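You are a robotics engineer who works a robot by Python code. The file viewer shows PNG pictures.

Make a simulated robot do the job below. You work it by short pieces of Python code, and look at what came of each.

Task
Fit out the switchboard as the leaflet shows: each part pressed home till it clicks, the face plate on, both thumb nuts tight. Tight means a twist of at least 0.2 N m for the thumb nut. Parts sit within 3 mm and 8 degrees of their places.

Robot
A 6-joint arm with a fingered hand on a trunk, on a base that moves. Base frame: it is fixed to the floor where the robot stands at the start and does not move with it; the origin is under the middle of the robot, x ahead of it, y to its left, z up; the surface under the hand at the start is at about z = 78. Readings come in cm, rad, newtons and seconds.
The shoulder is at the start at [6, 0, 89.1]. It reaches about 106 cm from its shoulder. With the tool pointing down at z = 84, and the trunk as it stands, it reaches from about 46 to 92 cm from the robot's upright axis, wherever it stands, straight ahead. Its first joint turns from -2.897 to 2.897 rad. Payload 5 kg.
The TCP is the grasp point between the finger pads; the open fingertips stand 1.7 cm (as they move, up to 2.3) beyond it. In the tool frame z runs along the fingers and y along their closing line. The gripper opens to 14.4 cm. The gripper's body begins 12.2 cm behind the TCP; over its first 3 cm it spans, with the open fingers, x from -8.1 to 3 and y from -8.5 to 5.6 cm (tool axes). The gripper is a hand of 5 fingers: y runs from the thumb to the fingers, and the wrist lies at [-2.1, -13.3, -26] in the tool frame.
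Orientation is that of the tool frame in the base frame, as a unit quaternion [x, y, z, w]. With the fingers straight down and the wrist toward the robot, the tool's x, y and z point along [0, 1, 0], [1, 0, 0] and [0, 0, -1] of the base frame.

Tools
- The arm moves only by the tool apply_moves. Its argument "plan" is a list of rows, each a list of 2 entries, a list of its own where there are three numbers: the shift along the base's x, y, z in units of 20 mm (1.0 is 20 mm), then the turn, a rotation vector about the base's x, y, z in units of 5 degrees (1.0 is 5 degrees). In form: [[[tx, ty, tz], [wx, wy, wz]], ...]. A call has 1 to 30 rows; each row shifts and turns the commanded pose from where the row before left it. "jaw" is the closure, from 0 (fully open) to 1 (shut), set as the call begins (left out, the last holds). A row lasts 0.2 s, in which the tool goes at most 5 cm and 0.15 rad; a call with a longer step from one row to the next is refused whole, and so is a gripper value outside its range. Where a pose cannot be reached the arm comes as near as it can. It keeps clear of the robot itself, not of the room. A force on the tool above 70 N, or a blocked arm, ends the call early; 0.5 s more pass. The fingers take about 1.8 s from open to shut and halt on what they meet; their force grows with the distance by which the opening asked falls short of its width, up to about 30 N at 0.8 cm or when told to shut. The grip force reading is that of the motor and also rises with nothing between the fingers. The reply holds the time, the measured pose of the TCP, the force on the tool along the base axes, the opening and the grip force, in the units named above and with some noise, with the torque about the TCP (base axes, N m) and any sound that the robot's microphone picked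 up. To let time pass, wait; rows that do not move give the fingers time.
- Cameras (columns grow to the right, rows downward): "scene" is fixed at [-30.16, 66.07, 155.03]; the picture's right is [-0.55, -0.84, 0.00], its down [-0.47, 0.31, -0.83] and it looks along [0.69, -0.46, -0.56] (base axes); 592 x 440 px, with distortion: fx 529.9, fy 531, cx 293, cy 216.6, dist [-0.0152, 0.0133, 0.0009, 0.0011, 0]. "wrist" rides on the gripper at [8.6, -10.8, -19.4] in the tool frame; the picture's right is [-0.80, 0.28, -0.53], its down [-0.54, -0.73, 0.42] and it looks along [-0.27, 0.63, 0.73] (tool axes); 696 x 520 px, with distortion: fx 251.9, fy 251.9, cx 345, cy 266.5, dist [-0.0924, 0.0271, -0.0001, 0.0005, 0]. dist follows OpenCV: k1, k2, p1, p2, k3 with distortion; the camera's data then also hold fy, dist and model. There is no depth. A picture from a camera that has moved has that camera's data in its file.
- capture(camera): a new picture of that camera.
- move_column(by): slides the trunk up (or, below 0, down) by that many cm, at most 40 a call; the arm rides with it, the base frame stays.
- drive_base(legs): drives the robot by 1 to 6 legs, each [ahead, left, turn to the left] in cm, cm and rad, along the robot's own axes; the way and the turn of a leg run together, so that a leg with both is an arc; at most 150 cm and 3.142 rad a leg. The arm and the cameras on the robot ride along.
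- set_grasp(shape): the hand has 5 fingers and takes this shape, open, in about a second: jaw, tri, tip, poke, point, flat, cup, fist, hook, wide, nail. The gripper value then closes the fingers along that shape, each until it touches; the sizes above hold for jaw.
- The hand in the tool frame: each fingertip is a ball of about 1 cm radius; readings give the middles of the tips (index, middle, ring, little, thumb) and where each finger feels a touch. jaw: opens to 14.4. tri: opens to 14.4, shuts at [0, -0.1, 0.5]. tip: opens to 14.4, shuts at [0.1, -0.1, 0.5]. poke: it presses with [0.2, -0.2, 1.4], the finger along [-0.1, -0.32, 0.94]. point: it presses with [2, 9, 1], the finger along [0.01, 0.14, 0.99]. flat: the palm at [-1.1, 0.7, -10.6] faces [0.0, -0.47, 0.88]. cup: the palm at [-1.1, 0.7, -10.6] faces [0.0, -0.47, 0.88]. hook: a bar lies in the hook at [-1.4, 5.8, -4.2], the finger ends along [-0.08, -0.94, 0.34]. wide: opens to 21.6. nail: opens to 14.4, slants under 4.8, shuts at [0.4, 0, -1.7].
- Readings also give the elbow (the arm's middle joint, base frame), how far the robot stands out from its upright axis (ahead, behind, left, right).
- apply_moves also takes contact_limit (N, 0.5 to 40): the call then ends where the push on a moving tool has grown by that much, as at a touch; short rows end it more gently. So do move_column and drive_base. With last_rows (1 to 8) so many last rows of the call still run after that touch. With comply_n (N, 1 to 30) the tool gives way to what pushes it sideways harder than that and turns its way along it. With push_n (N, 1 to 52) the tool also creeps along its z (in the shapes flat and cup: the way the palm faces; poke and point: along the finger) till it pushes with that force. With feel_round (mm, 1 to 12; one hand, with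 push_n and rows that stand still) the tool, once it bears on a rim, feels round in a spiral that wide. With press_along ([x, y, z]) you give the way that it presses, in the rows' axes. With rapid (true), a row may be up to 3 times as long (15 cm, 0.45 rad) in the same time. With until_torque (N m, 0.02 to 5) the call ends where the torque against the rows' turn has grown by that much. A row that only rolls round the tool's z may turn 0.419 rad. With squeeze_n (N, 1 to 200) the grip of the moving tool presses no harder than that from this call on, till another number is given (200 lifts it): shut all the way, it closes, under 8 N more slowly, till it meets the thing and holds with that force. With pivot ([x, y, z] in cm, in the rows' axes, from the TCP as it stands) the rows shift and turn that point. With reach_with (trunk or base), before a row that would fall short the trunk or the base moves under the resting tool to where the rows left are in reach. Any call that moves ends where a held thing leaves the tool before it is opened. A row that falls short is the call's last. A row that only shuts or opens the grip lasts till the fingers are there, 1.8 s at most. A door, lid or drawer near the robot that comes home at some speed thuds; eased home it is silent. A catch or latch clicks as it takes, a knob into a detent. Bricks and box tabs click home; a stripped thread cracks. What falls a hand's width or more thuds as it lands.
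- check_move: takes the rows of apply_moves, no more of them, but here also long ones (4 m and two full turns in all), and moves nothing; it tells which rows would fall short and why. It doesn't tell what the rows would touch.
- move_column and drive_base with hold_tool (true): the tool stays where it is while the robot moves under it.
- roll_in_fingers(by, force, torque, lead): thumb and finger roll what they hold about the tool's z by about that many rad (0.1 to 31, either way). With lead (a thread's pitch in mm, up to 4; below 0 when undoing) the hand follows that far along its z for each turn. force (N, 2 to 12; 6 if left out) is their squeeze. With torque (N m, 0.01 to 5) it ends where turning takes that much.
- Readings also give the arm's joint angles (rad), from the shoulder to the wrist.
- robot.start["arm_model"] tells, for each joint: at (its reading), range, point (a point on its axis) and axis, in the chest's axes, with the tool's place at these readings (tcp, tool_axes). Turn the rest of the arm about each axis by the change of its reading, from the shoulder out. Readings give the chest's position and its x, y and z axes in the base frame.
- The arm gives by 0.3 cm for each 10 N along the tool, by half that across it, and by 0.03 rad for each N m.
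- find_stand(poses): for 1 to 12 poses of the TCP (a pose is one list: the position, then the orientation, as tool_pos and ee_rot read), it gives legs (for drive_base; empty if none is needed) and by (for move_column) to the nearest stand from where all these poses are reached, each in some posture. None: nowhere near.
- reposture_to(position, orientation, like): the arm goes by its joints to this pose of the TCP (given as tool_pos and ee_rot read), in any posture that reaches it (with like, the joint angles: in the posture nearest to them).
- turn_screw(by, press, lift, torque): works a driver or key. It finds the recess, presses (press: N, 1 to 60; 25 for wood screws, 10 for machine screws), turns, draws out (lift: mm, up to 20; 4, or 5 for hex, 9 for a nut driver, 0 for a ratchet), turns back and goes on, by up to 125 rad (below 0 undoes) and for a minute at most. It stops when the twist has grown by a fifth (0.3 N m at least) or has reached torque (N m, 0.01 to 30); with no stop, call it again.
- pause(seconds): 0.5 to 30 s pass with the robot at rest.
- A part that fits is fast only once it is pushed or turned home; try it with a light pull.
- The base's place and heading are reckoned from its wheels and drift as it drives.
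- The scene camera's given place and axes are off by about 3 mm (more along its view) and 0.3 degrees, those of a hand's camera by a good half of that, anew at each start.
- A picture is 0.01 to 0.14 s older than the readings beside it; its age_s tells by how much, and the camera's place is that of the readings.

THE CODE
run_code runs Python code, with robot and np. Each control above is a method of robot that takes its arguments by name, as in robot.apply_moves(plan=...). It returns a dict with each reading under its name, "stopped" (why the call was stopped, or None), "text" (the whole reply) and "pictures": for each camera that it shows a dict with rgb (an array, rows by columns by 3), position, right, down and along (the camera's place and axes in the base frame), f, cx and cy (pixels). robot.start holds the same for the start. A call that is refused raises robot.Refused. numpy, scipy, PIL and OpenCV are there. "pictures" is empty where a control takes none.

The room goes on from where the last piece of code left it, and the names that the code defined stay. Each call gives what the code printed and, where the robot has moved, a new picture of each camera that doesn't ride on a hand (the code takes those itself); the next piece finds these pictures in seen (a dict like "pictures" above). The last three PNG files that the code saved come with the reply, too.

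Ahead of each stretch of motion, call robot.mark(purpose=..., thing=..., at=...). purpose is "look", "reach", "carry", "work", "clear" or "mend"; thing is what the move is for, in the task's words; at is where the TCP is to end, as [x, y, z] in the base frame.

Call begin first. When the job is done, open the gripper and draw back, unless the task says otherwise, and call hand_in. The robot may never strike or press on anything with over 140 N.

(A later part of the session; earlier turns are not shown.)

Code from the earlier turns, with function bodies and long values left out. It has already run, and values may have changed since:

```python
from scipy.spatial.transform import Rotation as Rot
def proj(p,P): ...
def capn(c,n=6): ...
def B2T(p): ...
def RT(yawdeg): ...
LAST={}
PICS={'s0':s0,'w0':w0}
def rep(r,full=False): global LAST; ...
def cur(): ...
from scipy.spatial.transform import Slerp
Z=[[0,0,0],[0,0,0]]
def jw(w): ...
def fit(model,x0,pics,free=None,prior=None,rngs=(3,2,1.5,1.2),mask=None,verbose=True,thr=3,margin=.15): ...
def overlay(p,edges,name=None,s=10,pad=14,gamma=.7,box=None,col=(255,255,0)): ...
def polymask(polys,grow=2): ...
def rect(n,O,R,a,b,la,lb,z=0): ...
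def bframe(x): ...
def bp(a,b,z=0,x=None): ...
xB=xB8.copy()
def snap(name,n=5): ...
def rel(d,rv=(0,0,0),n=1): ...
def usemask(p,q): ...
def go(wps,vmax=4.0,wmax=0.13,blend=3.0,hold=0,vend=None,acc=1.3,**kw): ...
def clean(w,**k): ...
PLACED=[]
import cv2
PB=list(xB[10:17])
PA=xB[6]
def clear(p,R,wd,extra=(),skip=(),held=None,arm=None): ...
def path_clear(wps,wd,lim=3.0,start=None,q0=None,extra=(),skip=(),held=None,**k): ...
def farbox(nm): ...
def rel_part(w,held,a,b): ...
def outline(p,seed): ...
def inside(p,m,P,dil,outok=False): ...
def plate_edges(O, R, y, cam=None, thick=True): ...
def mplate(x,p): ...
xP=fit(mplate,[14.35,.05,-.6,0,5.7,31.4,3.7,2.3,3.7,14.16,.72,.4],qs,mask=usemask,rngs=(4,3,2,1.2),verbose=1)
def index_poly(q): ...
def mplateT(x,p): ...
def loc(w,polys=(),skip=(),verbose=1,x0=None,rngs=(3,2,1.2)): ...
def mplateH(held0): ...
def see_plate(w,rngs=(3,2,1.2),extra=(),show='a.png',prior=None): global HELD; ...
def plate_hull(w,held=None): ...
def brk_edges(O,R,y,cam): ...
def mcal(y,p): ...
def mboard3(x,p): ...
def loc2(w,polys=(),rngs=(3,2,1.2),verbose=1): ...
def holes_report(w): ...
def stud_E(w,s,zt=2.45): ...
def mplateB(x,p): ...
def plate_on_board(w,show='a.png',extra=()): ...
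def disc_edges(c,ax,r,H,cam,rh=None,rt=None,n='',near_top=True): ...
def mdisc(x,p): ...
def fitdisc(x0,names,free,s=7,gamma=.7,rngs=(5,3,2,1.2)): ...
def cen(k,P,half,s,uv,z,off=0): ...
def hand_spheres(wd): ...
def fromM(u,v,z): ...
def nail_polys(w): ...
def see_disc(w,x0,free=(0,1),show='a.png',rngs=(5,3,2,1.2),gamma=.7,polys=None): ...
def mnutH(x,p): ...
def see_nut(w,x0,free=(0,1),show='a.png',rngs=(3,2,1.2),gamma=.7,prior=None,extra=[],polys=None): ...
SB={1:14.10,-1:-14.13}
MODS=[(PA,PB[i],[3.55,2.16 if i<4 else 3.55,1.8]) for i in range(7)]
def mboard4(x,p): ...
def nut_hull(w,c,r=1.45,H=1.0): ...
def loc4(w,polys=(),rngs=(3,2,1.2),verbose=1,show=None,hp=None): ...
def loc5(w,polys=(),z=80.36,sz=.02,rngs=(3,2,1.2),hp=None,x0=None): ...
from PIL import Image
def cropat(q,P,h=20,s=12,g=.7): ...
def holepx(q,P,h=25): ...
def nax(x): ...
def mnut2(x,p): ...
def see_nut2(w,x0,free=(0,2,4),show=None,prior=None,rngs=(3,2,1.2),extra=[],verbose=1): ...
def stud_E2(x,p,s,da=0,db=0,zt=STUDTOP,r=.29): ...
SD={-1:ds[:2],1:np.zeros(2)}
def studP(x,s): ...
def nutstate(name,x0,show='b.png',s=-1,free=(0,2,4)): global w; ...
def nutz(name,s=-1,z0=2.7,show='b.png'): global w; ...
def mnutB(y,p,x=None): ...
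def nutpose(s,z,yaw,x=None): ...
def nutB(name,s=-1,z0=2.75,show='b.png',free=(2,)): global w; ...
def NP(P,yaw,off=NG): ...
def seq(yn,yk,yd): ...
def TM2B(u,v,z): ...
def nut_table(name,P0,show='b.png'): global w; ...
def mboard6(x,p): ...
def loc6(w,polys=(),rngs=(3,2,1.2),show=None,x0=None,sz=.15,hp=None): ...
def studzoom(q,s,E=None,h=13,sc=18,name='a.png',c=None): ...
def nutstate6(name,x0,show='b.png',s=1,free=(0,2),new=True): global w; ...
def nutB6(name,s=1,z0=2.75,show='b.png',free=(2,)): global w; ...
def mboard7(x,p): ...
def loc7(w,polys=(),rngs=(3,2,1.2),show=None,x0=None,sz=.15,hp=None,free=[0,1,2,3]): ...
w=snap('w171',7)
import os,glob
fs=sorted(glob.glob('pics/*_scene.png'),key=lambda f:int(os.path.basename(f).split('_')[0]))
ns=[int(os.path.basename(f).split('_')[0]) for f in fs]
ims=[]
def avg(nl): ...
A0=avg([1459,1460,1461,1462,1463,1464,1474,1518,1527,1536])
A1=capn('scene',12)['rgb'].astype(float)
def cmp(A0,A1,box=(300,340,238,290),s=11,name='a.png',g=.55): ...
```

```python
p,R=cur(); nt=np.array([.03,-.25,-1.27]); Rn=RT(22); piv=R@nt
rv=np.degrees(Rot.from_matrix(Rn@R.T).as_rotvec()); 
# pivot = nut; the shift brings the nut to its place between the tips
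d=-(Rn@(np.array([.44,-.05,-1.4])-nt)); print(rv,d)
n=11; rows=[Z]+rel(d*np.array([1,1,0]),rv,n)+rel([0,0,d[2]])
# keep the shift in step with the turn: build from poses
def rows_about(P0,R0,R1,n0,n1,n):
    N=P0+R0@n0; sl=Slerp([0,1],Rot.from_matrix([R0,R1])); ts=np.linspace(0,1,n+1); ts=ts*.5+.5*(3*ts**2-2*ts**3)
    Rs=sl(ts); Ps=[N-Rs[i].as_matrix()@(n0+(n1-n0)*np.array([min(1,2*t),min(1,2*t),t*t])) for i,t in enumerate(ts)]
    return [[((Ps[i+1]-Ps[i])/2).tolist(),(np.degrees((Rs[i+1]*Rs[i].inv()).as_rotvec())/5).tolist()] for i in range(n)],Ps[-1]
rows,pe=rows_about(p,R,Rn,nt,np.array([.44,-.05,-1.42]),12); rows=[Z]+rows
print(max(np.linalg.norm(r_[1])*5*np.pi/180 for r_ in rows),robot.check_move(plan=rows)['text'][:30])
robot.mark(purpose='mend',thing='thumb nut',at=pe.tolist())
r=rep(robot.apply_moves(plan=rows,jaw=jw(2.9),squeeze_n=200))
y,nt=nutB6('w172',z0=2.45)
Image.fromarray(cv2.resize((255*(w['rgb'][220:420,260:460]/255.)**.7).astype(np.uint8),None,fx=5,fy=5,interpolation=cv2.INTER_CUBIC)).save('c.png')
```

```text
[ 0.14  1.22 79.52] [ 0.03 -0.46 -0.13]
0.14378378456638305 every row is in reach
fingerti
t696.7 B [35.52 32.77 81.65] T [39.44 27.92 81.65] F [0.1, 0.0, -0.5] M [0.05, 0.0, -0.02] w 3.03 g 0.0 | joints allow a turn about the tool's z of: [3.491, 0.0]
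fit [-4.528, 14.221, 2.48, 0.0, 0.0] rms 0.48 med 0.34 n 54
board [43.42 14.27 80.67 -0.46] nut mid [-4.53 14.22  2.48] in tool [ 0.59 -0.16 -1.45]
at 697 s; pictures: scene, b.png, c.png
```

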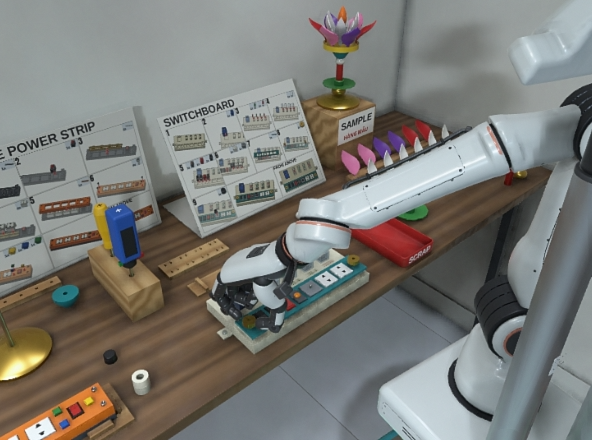

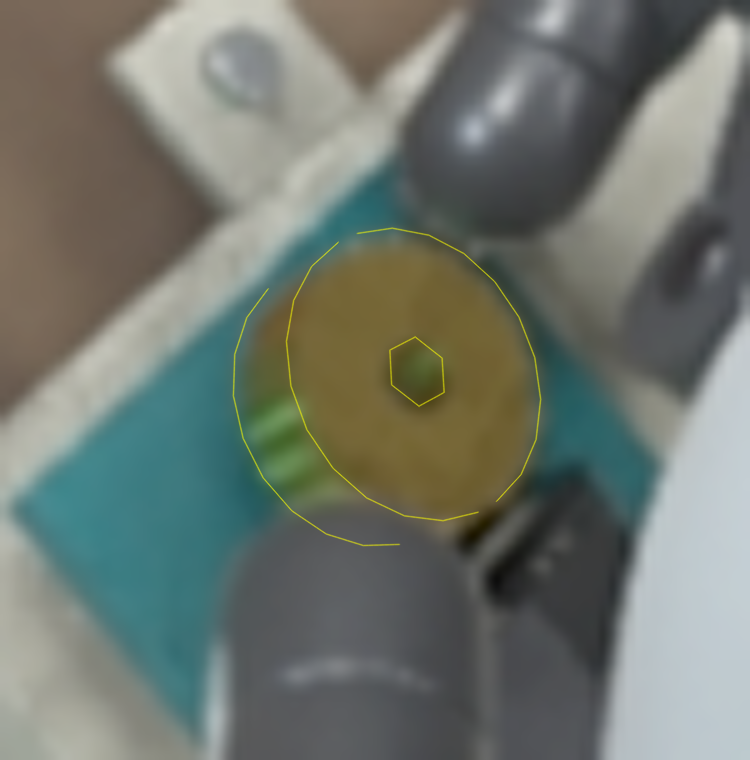

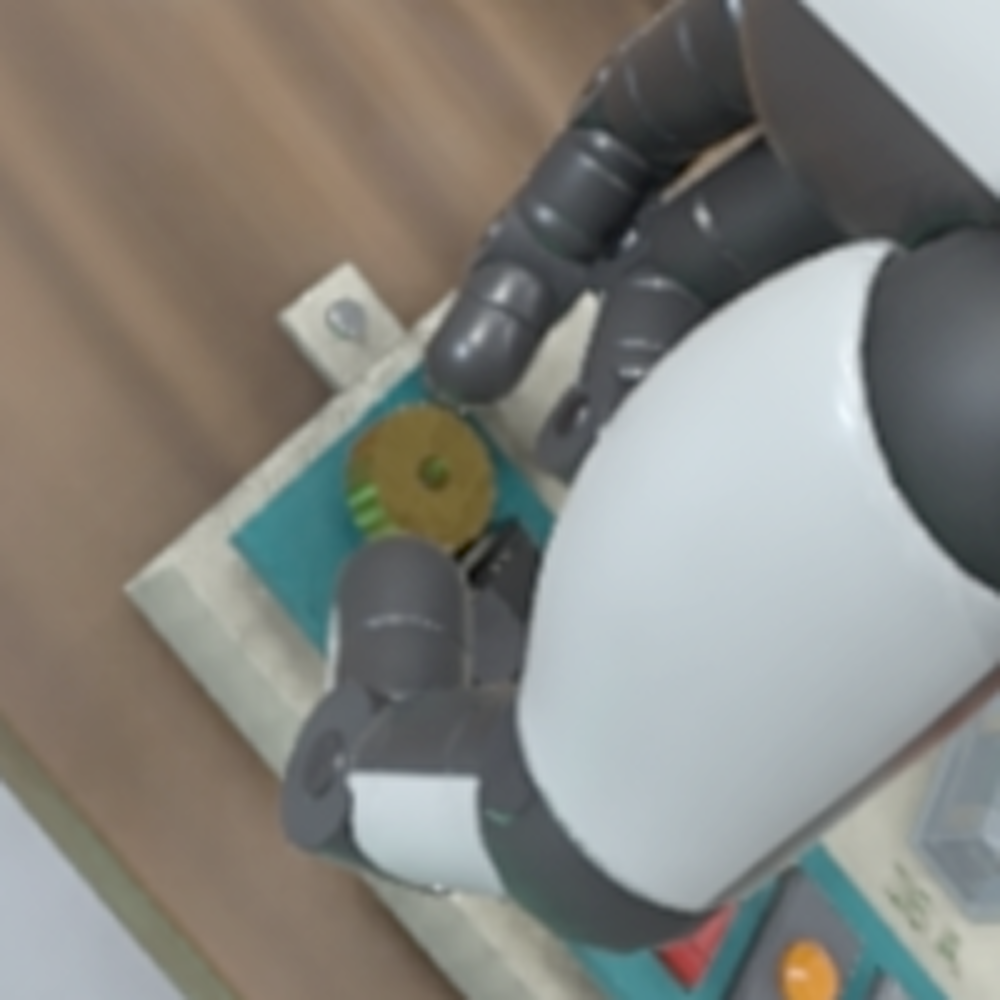

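```python
p,R=cur(); d=R@np.array([.05,0,.17])
robot.mark(purpose='work',thing='thumb nut',at=(p+d).tolist())
r=rep(robot.apply_moves(plan=rel(d)+[Z]*3,jaw=1,squeeze_n=20)); print(LAST['fingertips'])
p,R=cur(); piv=(R@np.array([.42,-.06,-1.45])).tolist()
r=rep(robot.apply_moves(plan=rel([0,0,0],[0,0,-54],22),pivot=piv,until_torque=0.3)); print(LAST['fingertips'])
print('yaw',np.degrees(np.arctan2(*(bframe(xB)[1].T@cur()[1][:,1])[[1,0]])))
r=robot.pause(seconds=.5); print(r['moment'],r.get('mean force'),r['width'])
w=snap('w173',5)
Image.fromarray(cv2.resize((255*(w['rgb'][240:380,280:420]/255.)**.7).astype(np.uint8),None,fx=6,fy=6,interpolation=cv2.INTER_CUBIC)).save('c.png')
```

```text
t698.7 B [35.65 32.8  81.48] T [39.58 27.94 81.48] F [-0.8, -1.4, 0.8] M [0.02, -0.03, -0.03] w 1.99 g 19.8 | mean force: [0.18, -0.9, 0.34] ; touch: [[0.48, 1.13, -1.63], -, -, -, [0.27, -1.46, -1.77]] ; joints allow a turn about the tool's z of: [3.491, 0.0]
[[0.38, 1.9, -1.61], [-1.19, -0.36, -8.3], [-3.54, -0.67, -9.22], [-5.3, -0.82, -10.09], [0.28, -2.23, -1.77]]
t704.3 B [35.19 32.78 81.39] T [39.12 27.97 81.39] F [0.1, 1.0, 1.3] M [-0.03, -0.01, 0.26] w 1.92 g 20.0 | touch: [[0.42, 1.17, -1.55], -, -, -, [0.37, -1.34, -1.64]] ; joints allow a turn about the tool's z of: [2.967, -0.698] ; stopped in row 16: the torque grew by the amount asked; the commanded pose is now the measured one
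[[0.26, 1.92, -1.57], [-1.17, -0.28, -8.32], [-3.56, -0.66, -9.22], [-5.3, -0.82, -10.09], [0.29, -2.21, -1.91]]
yaw -14.409416062464597
[-0.02, -0.01, 0.24] [-0.39, 0.94, 0.04] 1.92
at 705 s; pictures: scene, c.png
```

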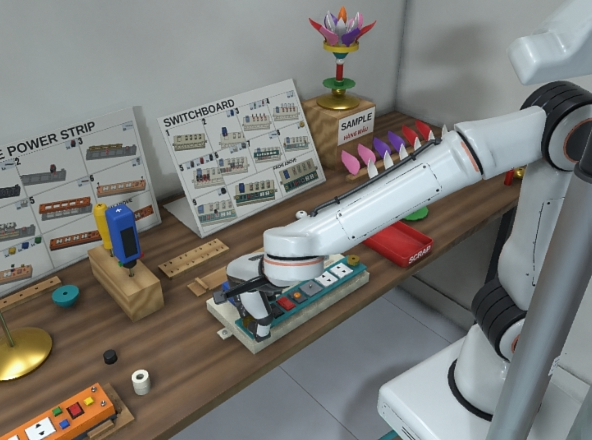

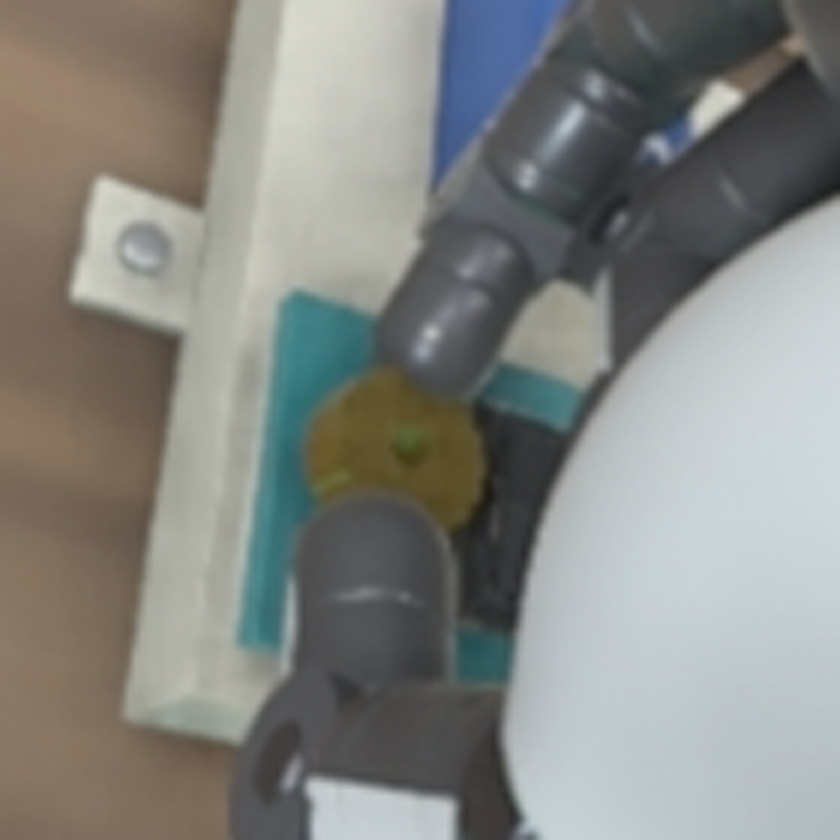

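```python
p,R=cur(); piv=(R@np.array([.42,-.06,-1.45])).tolist()
robot.mark(purpose='work',thing='thumb nut',at=p.tolist())
r=rep(robot.apply_moves(plan=rel([0,0,0],[0,0,-9],4)+[Z]*2,pivot=piv))
print('yaw',np.degrees(np.arctan2(*(bframe(xB)[1].T@cur()[1][:,1])[[1,0]])))
print(MODS[0], PLACED[4:6])
```

```text
t706.0 B [35.39 33.   81.66] T [39.35 28.17 81.66] F [2.1, 6.3, -1.5] M [-0.15, 0.02, 0.21] w 1.86 g 19.6 | mean force: [1.2, 6.49, -1.35] ; touch: [[0.08, 1.18, -1.61], -, -, -, [0.51, -1.3, -1.53]] ; joints allow a turn about the tool's z of: [2.793, -0.873]
yaw -23.128958098423393
(-4.505875007710365, 11.06778515302786, [3.55, 2.16, 1.8]) [(-4.505875007710365, 5.051311831708979, [3.55, 2.16, 1.8]), (-4.505875007710365, 8.060365589519577, [3.55, 2.16, 1.8])]
at 706 s; pictures: scene
```

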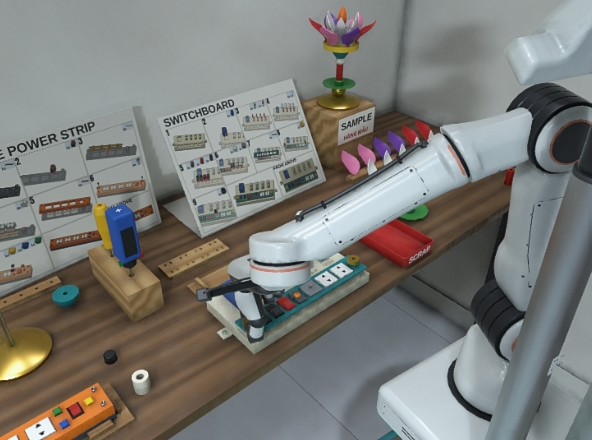

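```python
print(LAST['text'])
w=snap('w174',7); x=loc7(w); print(x[:4]); O,Rb=bframe(x); P,R=w['tool']
print('nut in tool',R.T@(O+Rb@[PA+SD[1][0],SB[1]+SD[1][1],2.45]-P))
ims=[cv2.resize((255*(q['rgb'][200:380,270:450]/255.)**.7).astype(np.uint8),None,fx=3.3,fy=3.3,interpolation=cv2.INTER_CUBIC) for q in (PICS['w173'],w)]
Image.fromarray(np.hstack(ims)).save('a.png')
sc=capn('scene',9)
Image.fromarray(cv2.resize((255*(sc['rgb'][255:365,190:320]/255.)**.8).astype(np.uint8),None,fx=8,fy=8,interpolation=cv2.INTER_CUBIC)).save('b.png')
print({n:(round(v[0],1),int(v[1])) for n,v in clear(P,R,1.9,skip=('table',)).items() if v[0]<3})
```

```text
clock: 706.0
tool_pos: [35.39, 33.0, 81.66]
ee_rot: [0.799, 0.601, 0.002, -0.001]
wrist_force: [2.1, 6.3, -1.5]
mean force: [1.2, 6.49, -1.35]
moment: [-0.15, 0.02, 0.21]
width: 1.86
grip_force: 19.6
shape: nail
fingertips: [[0.26, 1.92, -1.57], [-1.17, -0.28, -8.32], [-3.56, -0.66, -9.22], [-5.3, -0.82, -10.09], [0.62, -2.16, -1.91]]
touch: [[0.08, 1.18, -1.61], -, -, -, [0.51, -1.3, -1.53]]
joint angles: [-1.159, -0.016, 0.0, 2.112, -1.121, 1.278, 1.463]
elbow: [4.71, 1.52, 124.64]
joints allow a turn about the tool's z of: [2.793, -0.873]
trunk travel left (down, up): [-30.0, 29.0]
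robot x, y, heading: [-2.59, -1.23, -0.004]
stands out: [45.5, 31.8, 48.5, 32.2]
chest position: [-1.09, -2.45, 89.31]
chest axes: [[0.9998, -0.0087, -0.0159], [0.0089, 0.9999, 0.0102], [0.0158, -0.0103, 0.9998]]
[43.69 14.18 80.52 -0.35]
nut in tool [ 0.26 -0.14 -1.46]
{'board': (1.4, 0), 'breaker': (0.5, 2), 'modules': (0.4, 0)}
at 706 s; pictures: a.png, b.png
```

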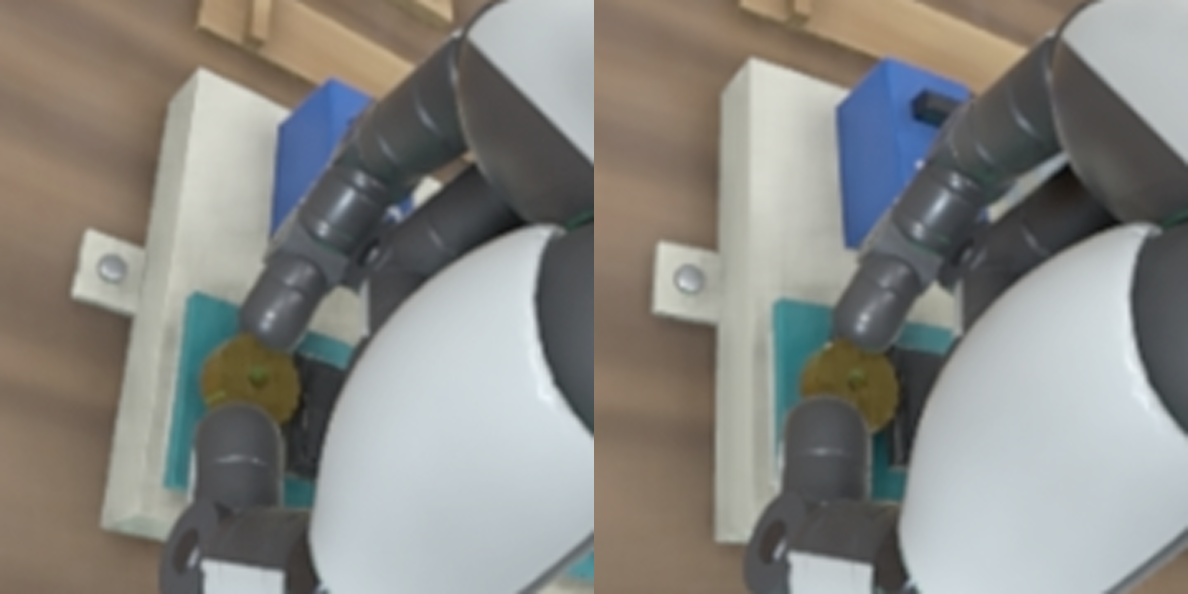

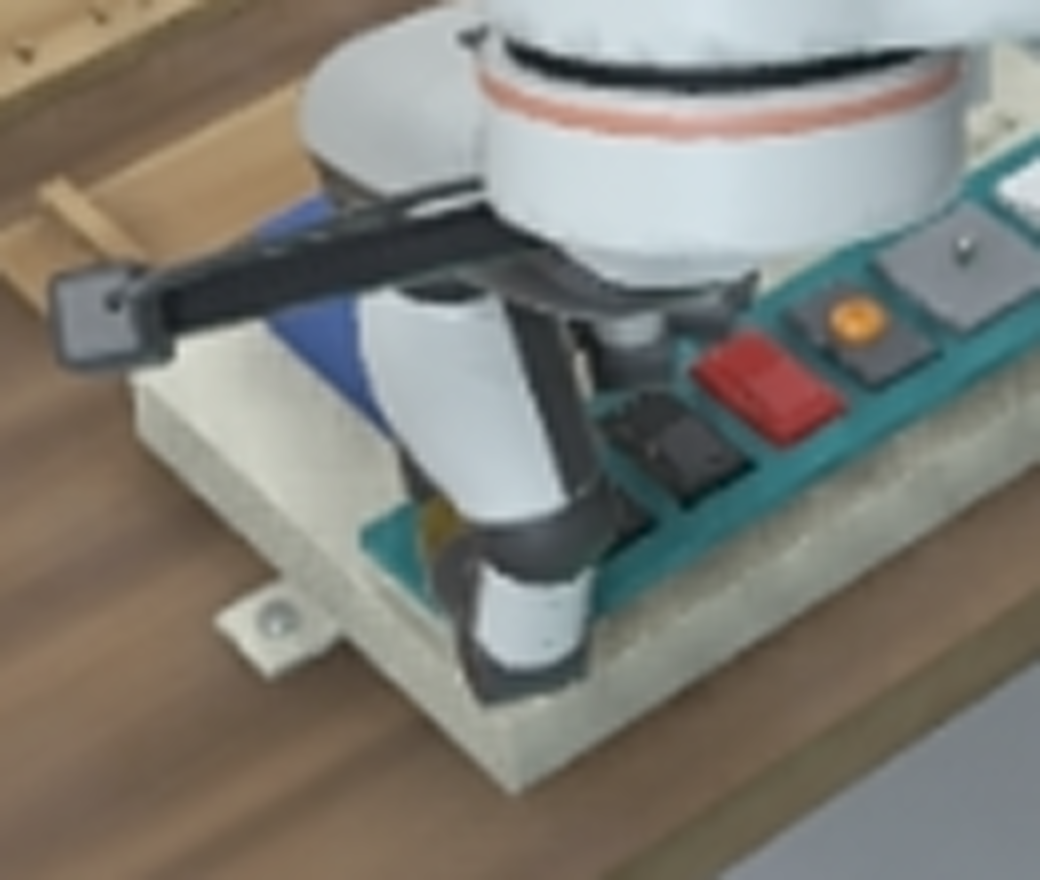

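```python
p,R=cur(); nt=np.array([.2,-.14,-1.42])   # the hand springs back a little as the side load goes
rows,pe=rows_about(p,R,RT(21),nt+[.08,0,0],np.array([.47,-.06,-1.47]),7); rows=[Z]+rows
print(max(np.linalg.norm(r_[1])*5*np.pi/180 for r_ in rows),robot.check_move(plan=rows)['text'][:30])
robot.mark(purpose='work',thing='thumb nut',at=pe.tolist())
r=rep(robot.apply_moves(plan=rows,jaw=jw(2.9),squeeze_n=200))
w=snap('w175',7)
for nm in ('w172','w175'):
    print(nm); xq=see_nut2(PICS[nm],[.47,-.06,-1.42,0,0],free=(0,1),show='b.png')
print(w['tool'][0],LAST['fingertips'])
```

```text
0.13812663667811584 every row is in reach
fingerti
t709.3 B [35.54 32.74 81.66] T [39.46 27.89 81.66] F [-0.9, 0.8, 0.3] M [-0.01, 0.0, 0.0] w 2.92 g 0.0 | joints allow a turn about the tool's z of: [3.491, 0.0]
w172
fit [0.539, -0.182, -1.42, 0.0, 0.0] rms 0.42 med 0.25 n 59
w175
fit [0.627, -0.118, -1.42, 0.0, 0.0] rms 0.44 med 0.27 n 64
[35.55 32.6  81.6 ] [[0.34, 2.43, -1.59], [-1.12, -0.64, -6.69], [-3.49, -0.98, -7.93], [-5.08, -1.17, -8.77], [0.26, -2.65, -1.73]]
at 709 s; pictures: scene, b.png
```

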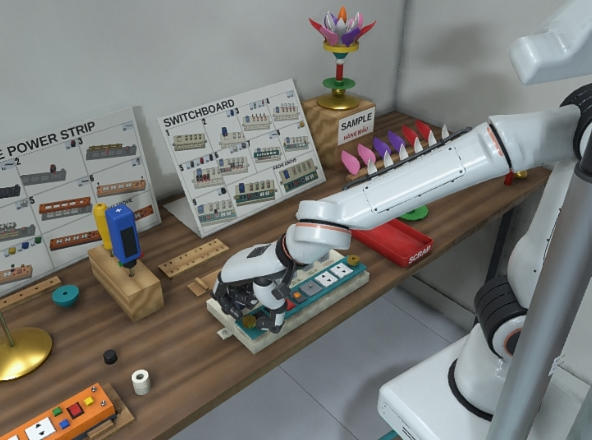

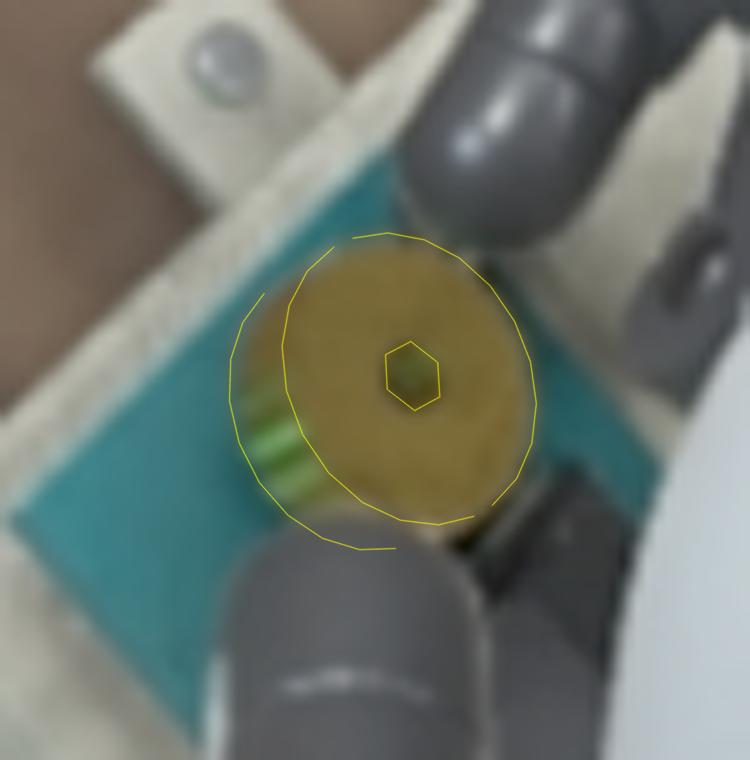

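```python
p,R=cur(); d=R@np.array([.09,.05,.17])
robot.mark(purpose='work',thing='thumb nut',at=(p+d).tolist())
r=rep(robot.apply_moves(plan=rel(d)+[Z]*3,jaw=1,squeeze_n=21)); print(LAST['fingertips'])
if np.linalg.norm(r['mean force'][:2])<2.5:
    p,R=cur(); piv=(R@np.array([.42,-.06,-1.45])).tolist()
    r=rep(robot.apply_moves(plan=rel([0,0,0],[0,0,-54],20),pivot=piv,until_torque=0.34)); print(LAST['fingertips'])
    print('yaw',np.degrees(np.arctan2(*(bframe(xB)[1].T@cur()[1][:,1])[[1,0]])))
    r=robot.pause(seconds=.5); print(r['moment'],r.get('mean force'),r['width'])
w=snap('w176',5)
Image.fromarray(cv2.resize((255*(w['rgb'][240:380,280:420]/255.)**.7).astype(np.uint8),None,fx=6,fy=6,interpolation=cv2.INTER_CUBIC)).save('c.png')
```

```text
t710.6 B [35.51 32.73 81.43] T [39.43 27.88 81.43] F [1.9, -1.9, 0.3] M [0.06, 0.02, -0.01] w 1.86 g 19.0 | mean force: [0.66, -1.07, 0.31] ; touch: [[0.28, 1.04, -1.6], -, -, -, [0.46, -1.41, -1.78]] ; joints allow a turn about the tool's z of: [3.491, 0.0]
[[0.46, 1.76, -1.61], [-1.22, -0.57, -7.58], [-3.46, -1.02, -8.59], [-5.09, -1.02, -9.45], [0.32, -2.17, -1.78]]
t716.3 B [35.05 32.49 81.31] T [38.94 27.71 81.31] F [-3.2, -6.7, 2.9] M [0.15, -0.1, 0.21] w 1.9 g 21.3 | touch: [[0.37, 1.29, -1.52], -, -, -, [0.25, -1.36, -1.93]] ; joints allow a turn about the tool's z of: [2.618, -1.047]
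[[0.39, 1.78, -1.74], [-1.21, -0.3, -8.34], [-3.55, -0.61, -9.32], [-5.27, -0.7, -10.1], [0.1, -2.22, -1.91]]
yaw -33.01855151876899
[0.15, -0.08, 0.08] [-2.74, -6.95, 2.65] 1.89
at 717 s; pictures: scene, c.png
```

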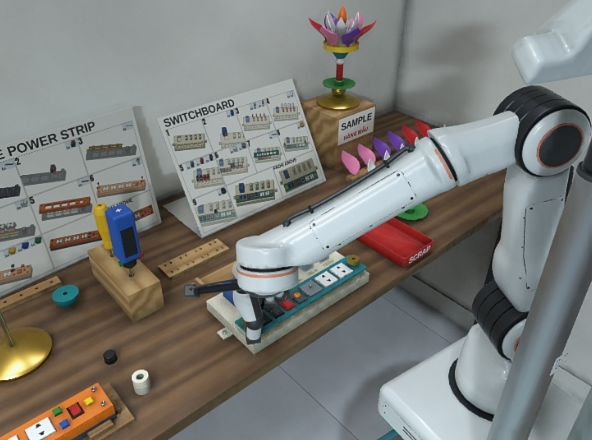

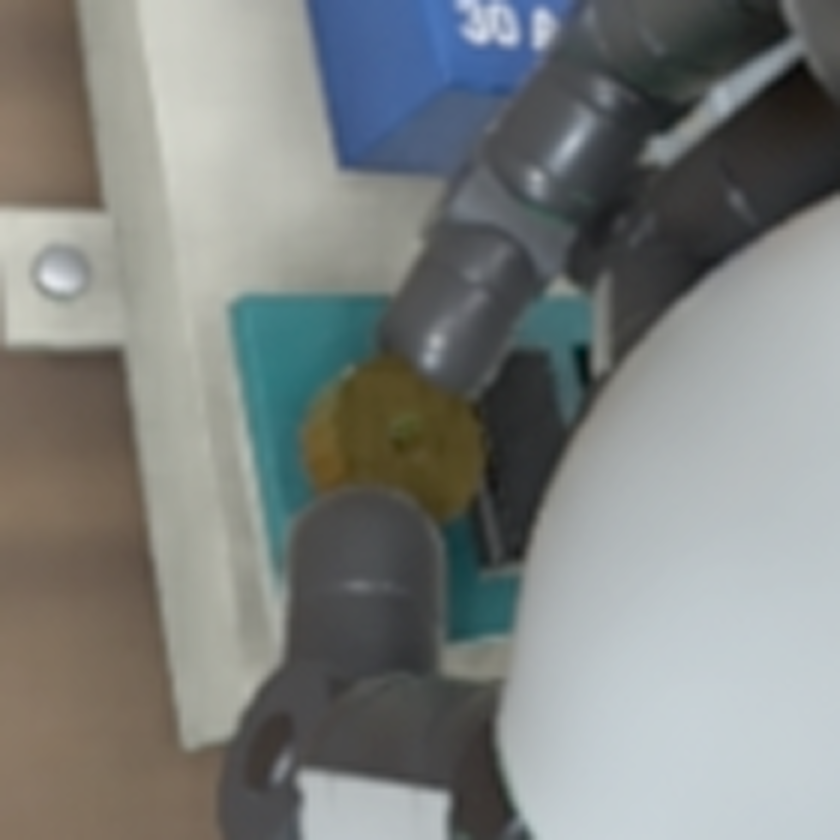

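```python
print(r['text'])
w=snap('w177',9); x=loc7(w); print(x[:4]); O,Rb=bframe(x); P,R=w['tool']
q=clean(w); q['mask']=polymask(nail_polys(w),1); q['xB']=x
y=fit(mnutB,np.array([PA+SD[1][0],SB[1]+SD[1][1],2.5,0,0]),[q],free=[2],mask=usemask,rngs=(4,3,2,1.2),verbose=1,margin=.02)
y2=fit(mnutB,y,[q],free=[0,1,3,4],mask=usemask,rngs=(3,2,1.2),verbose=1,margin=.02)
print('nut in tool',R.T@(O+Rb@y[:3]-P))
E=mnutB(y,q)+rect('P',O+Rb@[PA,0,1.29],Rb,0,0,xP[4],xP[5])
for a,b,D in MODS[:2]: E+=rect('m',O+Rb@[a,b,1.8],Rb,0,0,D[0],D[1])
im=cv2.resize((255*(w['rgb'][265:365,300:400]/255.)**.55).astype(np.uint8),None,fx=9,fy=9,interpolation=cv2.INTER_CUBIC)
Image.fromarray(im).save('b.png')
for e in E:
    pp=(proj(w,np.linspace(e[1],e[2],12))-[300,265]+.5)*9; cv2.polylines(im,[pp.astype(np.int32)],False,(255,255,0),1)
Image.fromarray(im).save('a.png')
```

```text
clock: 716.8
tool_pos: [34.95, 32.67, 81.21]
ee_rot: [0.848, 0.529, 0.001, -0.001]
wrist_force: [-1.9, -6.1, 2.6]
mean force: [-2.74, -6.95, 2.65]
moment: [0.15, -0.08, 0.08]
width: 1.89
grip_force: 21.0
shape: nail
fingertips: [[0.39, 1.78, -1.74], [-1.21, -0.3, -8.34], [-3.55, -0.61, -9.32], [-5.27, -0.7, -10.1], [0.52, -2.16, -1.75]]
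touch: [[0.41, 1.3, -1.59], -, -, -, [0.45, -1.37, -1.75]]
joint angles: [-1.169, 0.051, 0.0, 2.049, -1.127, 1.407, 1.545]
elbow: [5.91, 3.66, 124.26]
trunk travel left (down, up): [-30.0, 29.0]
robot x, y, heading: [-2.53, -1.26, -0.006]
stands out: [44.9, 31.9, 49.6, 32.2]
chest position: [-1.29, -2.75, 89.32]
chest axes: [[0.9999, -0.0084, -0.0132], [0.0086, 0.9999, 0.0133], [0.0131, -0.0134, 0.9998]]
[44.1  13.71 79.61 -1.  ]
fit [-4.528, 14.221, 2.774, 0.0, 0.0] rms 0.53 med 0.27 n 24
fit [-4.961, 14.168, 2.774, -0.092, -1.3] rms 0.27 med 0.20 n 31
nut in tool [ 0.63  0.58 -1.18]
at 717 s; pictures: b.png, a.png
```

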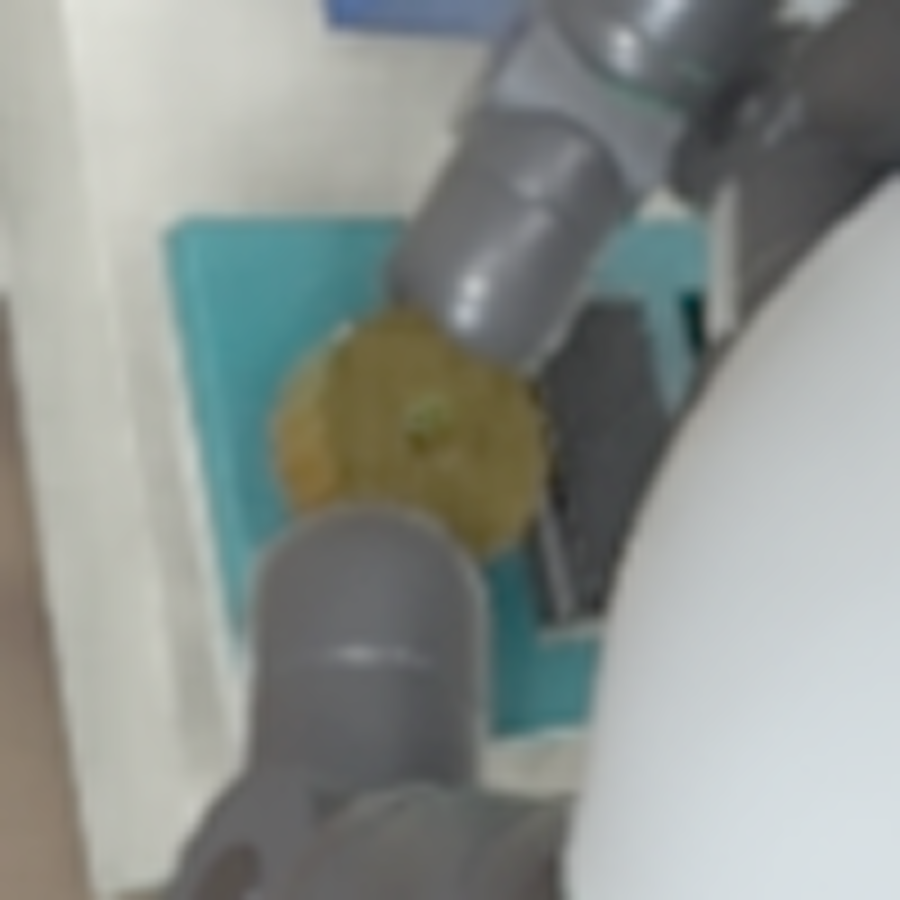

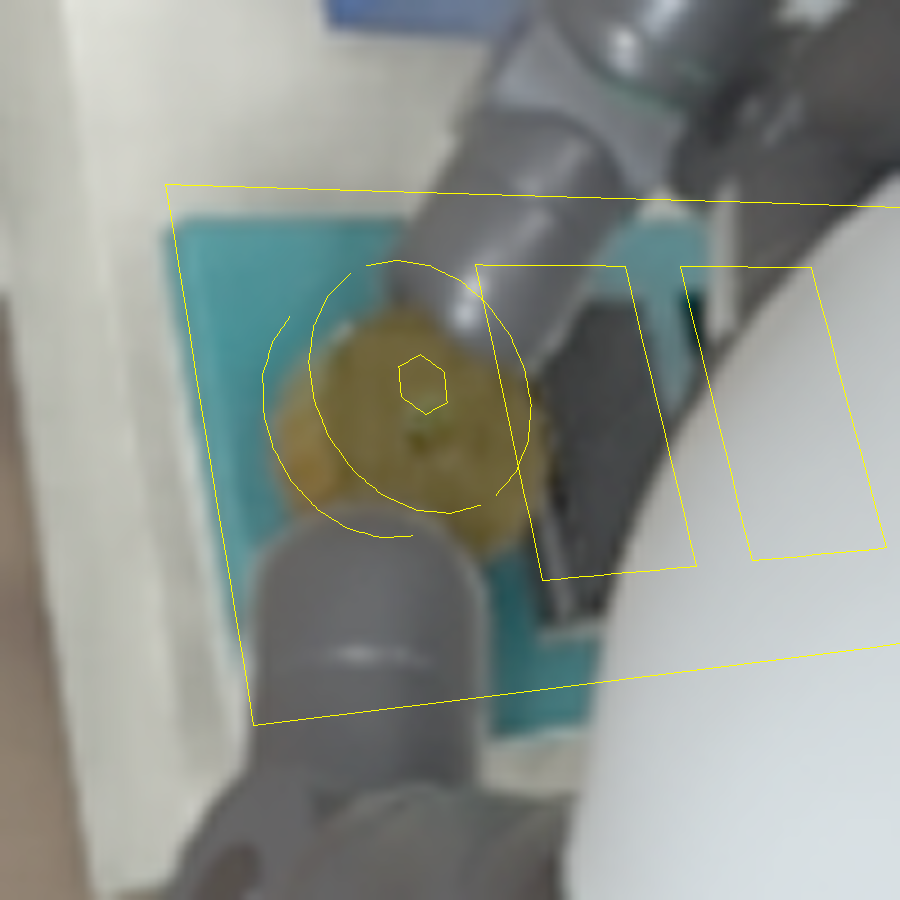

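```python
p,R=cur(); nt=np.array([.42,-.06,-1.5])
rows,pe=rows_about(p,R,RT(0),nt,np.array([.46,-.06,-1.4]),5); rows=[Z]+rows
print(max(np.linalg.norm(r_[1])*5*np.pi/180 for r_ in rows),robot.check_move(plan=rows)['text'][:30])
robot.mark(purpose='mend',thing='thumb nut',at=pe.tolist())
r=rep(robot.apply_moves(plan=rows,jaw=jw(3.0),squeeze_n=200)); print(r['chest position'],r['chest axes'],r['robot x, y, heading'])
y,nt=nutB6('w178',z0=2.45)
xq=see_nut2(w,[.47,-.06,-1.42,0,0],free=(0,1),show=None)
overlay(w,mboard6(w['xB'],w)+mnutB(y,w),'a.png',s=4,pad=10,gamma=.9)
```

```text
0.1445258186446481 every row is in reach
fingerti
t719.7 B [35.09 32.76 81.6 ] T [39.02 27.97 81.6 ] F [-0.7, -0.1, -0.1] M [0.0, -0.01, -0.02] w 3.0 g 0.0 | joints allow a turn about the tool's z of: [3.142, -0.349]
[-1.16, -2.57, 89.39] [[0.9999, -0.0086, -0.0145], [0.0088, 0.9999, 0.0117], [0.0144, -0.0118, 0.9998]] [-2.5, -1.26, -0.006]
fit [-4.528, 14.221, 2.484, 0.0, 0.0] rms 0.51 med 0.43 n 54
board [43.57 14.23 80.54 -0.46] nut mid [-4.53 14.22  2.48] in tool [ 0.55 -0.07 -1.55]
fit [0.46, -0.035, -1.42, 0.0, 0.0] rms 0.38 med 0.26 n 52
at 720 s; pictures: scene, b.png, a.png
```

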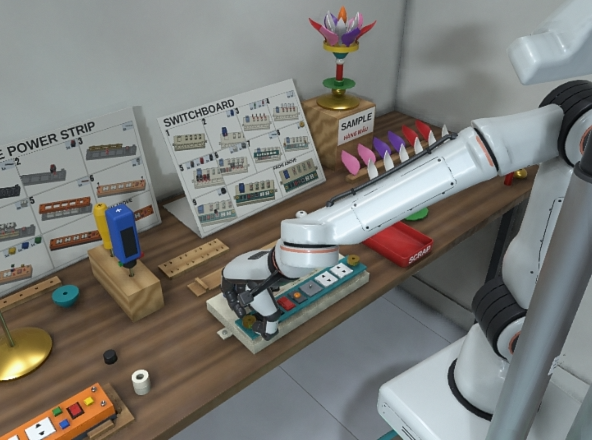

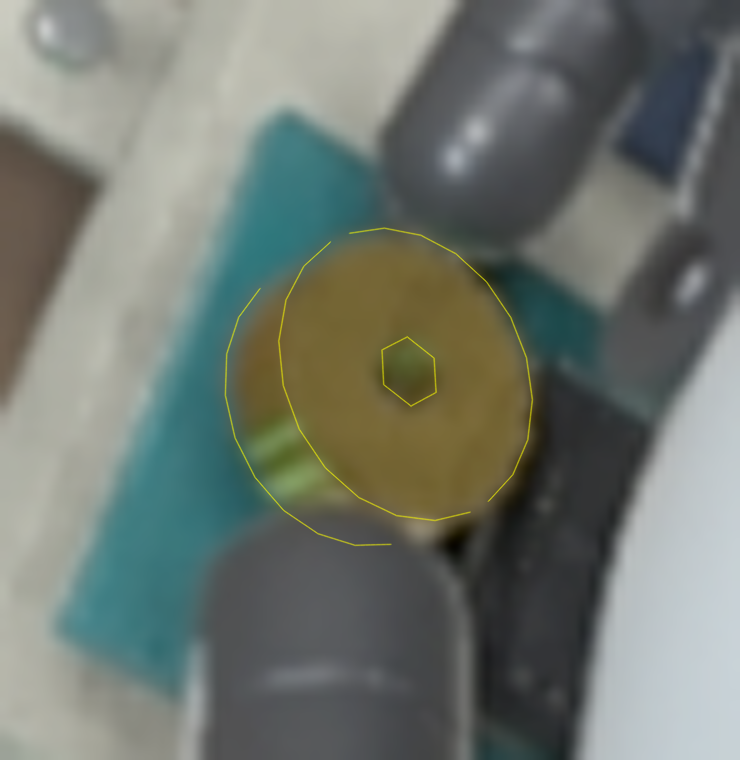

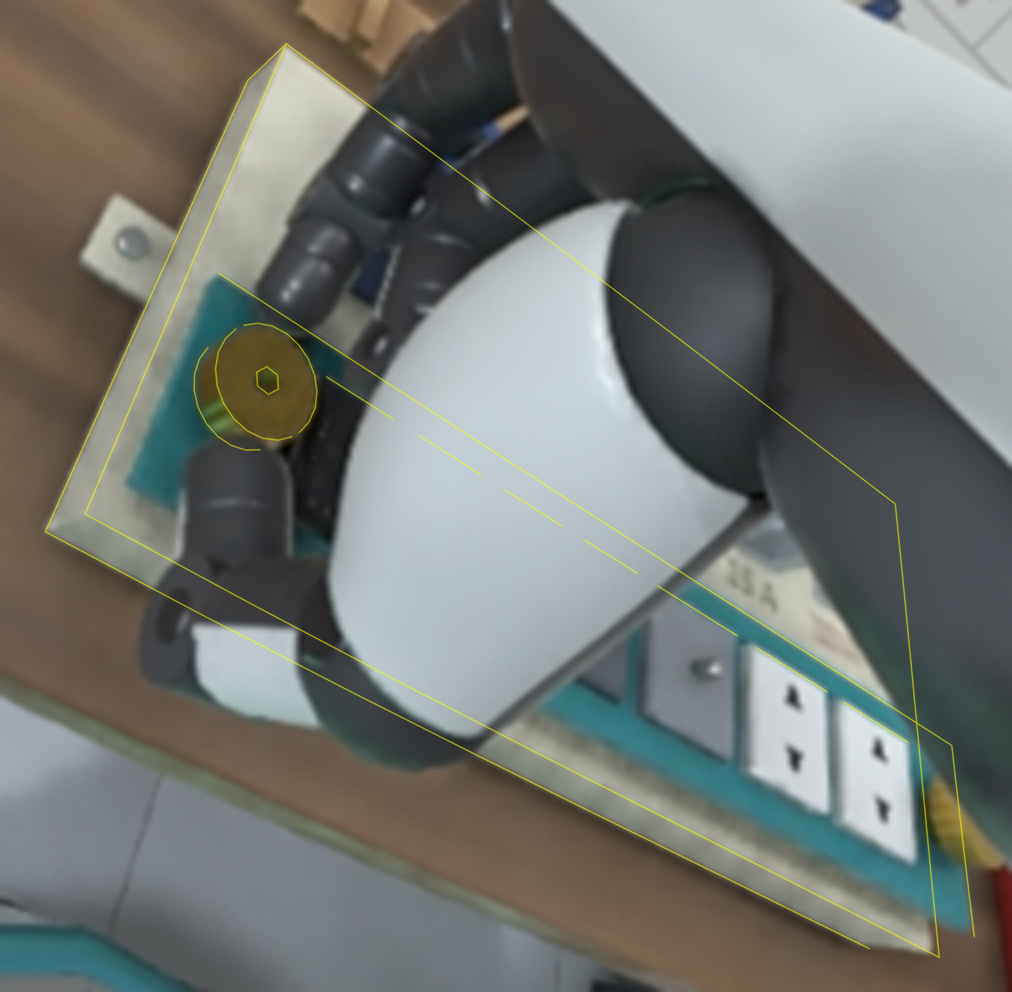

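```python
robot.mark(purpose='work',thing='thumb nut',at=cur()[0].tolist())
r=rep(robot.roll_in_fingers(by=3.0,force=12)); print(r['text'][-160:]); print(LAST['fingertips'])
y,nt=nutB6('w179',z0=2.45)
xq=see_nut2(w,[.47,-.06,-1.42,0,0],free=(0,1),show=None)
ims=[cv2.resize((255*(q['rgb'][290:335,322:367]/200.).clip(0,1)**.7).astype(np.uint8),None,fx=11,fy=11,interpolation=cv2.INTER_CUBIC) for q in (PICS['w178'],w)]
Image.fromarray(np.hstack(ims)).save('a.png')
```

```text
t726.9 B [35.1  32.76 81.6 ] T [39.03 27.97 81.6 ] F [0.9, 0.4, 0.2] M [0.04, -0.01, -0.02] w 2.6 g 0.1 | mean force: [0.13, -0.3, 0.03] ; fingers rolled: 1.047 ; strokes: 2 ; stopped: it turns too hard, or the strokes slip, at about 0.24 N m
.0134], [0.0085, 0.9999, 0.0128], [0.0133, -0.0129, 0.9998]]
fingers rolled: 1.047
strokes: 2
stopped: it turns too hard, or the strokes slip, at about 0.24 N m
[[0.39, 2.35, -1.64], [-1.18, -0.53, -7.22], [-3.54, -0.93, -8.39], [-5.15, -1.01, -9.2], [0.29, -2.67, -1.84]]
fit [-4.528, 14.221, 2.49, 0.0, 0.0] rms 0.49 med 0.35 n 53
board [43.56 14.23 80.55 -0.47] nut mid [-4.53 14.22  2.49] in tool [ 0.56 -0.08 -1.56]
fit [0.455, -0.033, -1.42, 0.0, 0.0] rms 0.36 med 0.24 n 46
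at 727 s; pictures: scene, b.png, a.png
```

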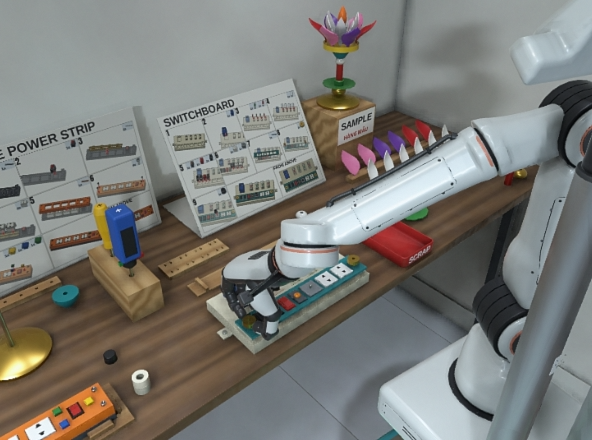

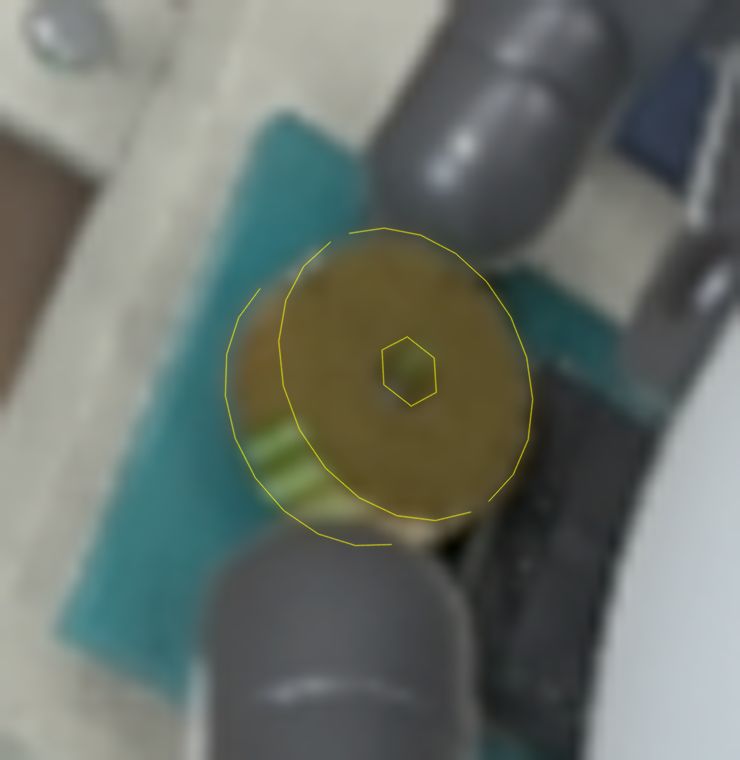

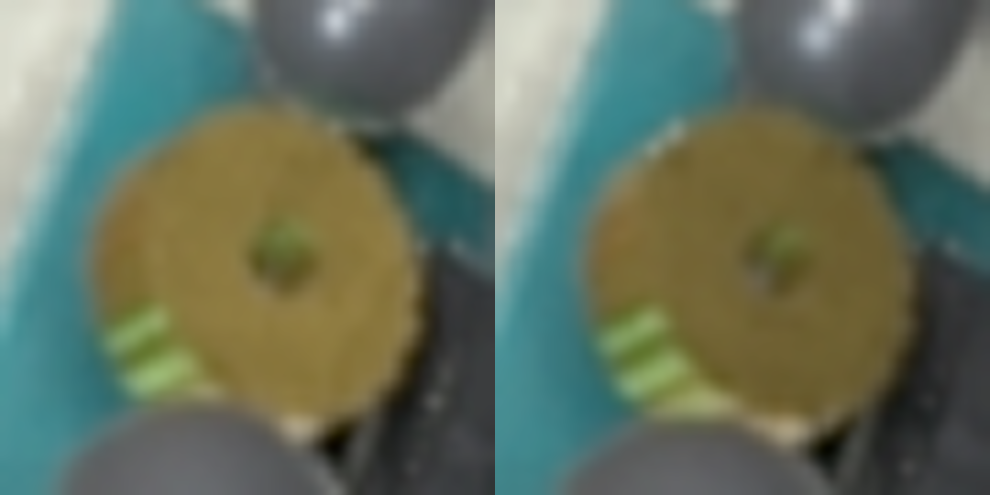

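```python
xB[:4]=np.mean([PICS[k]['xB'][:4] for k in ['w165','w166','w167','w168','w169','w178','w179']],0); print(xB[:4])
p,R=cur(); Rg=RT(xB[3]); SW=np.array([.42,.02,-.73])
pg=bp(PA,PB[0],1.33)-Rg@SW; print(B2T(p),B2T(pg))
wps=[(p+[0,0,1.9],R),(pg+[0,0,2.3],Rg),(pg+[0,0,1.1],Rg)]
path_clear(wps,3.9,lim=3,vmax=1.6,blend=.8,acc=.9)
robot.mark(purpose='mend',thing='black switch',at=pg.tolist())
r=go(wps,vmax=1.6,blend=.8,acc=.9,jaw=jw(3.9))
w=snap('w180',7); P,R=w['tool']; x=loc6(w,[nut_hull(w,bp(PA,SB[1],1.9))]); print(x[:4]); O,Rb=bframe(x)
print('switch in tool',R.T@(O+Rb@[PA,PB[0],1.33]-P),LAST['fingertips'])
E=mboard6(x,w)+mnutB(np.array([PA+SD[1][0],SB[1]+SD[1][1],2.45,0,0]),w)
for a,b,D in MODS[:2]: E+=rect('m',O+Rb@[a,b,1.29],Rb,0,0,D[0],D[1])
overlay(w,E,'a.png',s=4,pad=10,gamma=.7)
Image.fromarray(cv2.resize((255*(w['rgb'][255:375,280:400]/255.)**.55).astype(np.uint8),None,fx=8,fy=8,interpolation=cv2.INTER_CUBIC)).save('b.png')
```

```text
[43.58 14.19 80.51 -0.4 ]
[39.03 27.97 81.6 ] [39.12 24.86 81.11]
5 rows; min q2 -0.25 min|q6| 0.86 ik 0.0; {'breaker': (0.1, 1, 5), 'modules': (0.7, 5, 5), 'board': (2.1, 0, 5)}
t728.3 B [35.76 29.61 82.29] T [39.28 24.76 82.29] F [-0.2, -0.7, 0.3] M [0.02, -0.03, -0.04] w 3.7 g 0.0 | joints allow a turn about the tool's z of: [3.142, -0.349] ; heard: snap
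[43.55 14.21 80.47 -0.44]
switch in tool [ 0.57 -0.19  0.36] [[0.15, 3.01, -1.62], [-1.23, -0.51, -6.75], [-3.54, -1.0, -7.85], [-5.14, -1.23, -8.83], [0.3, -3.1, -1.79]]
at 728 s; pictures: scene, a.png, b.png
```

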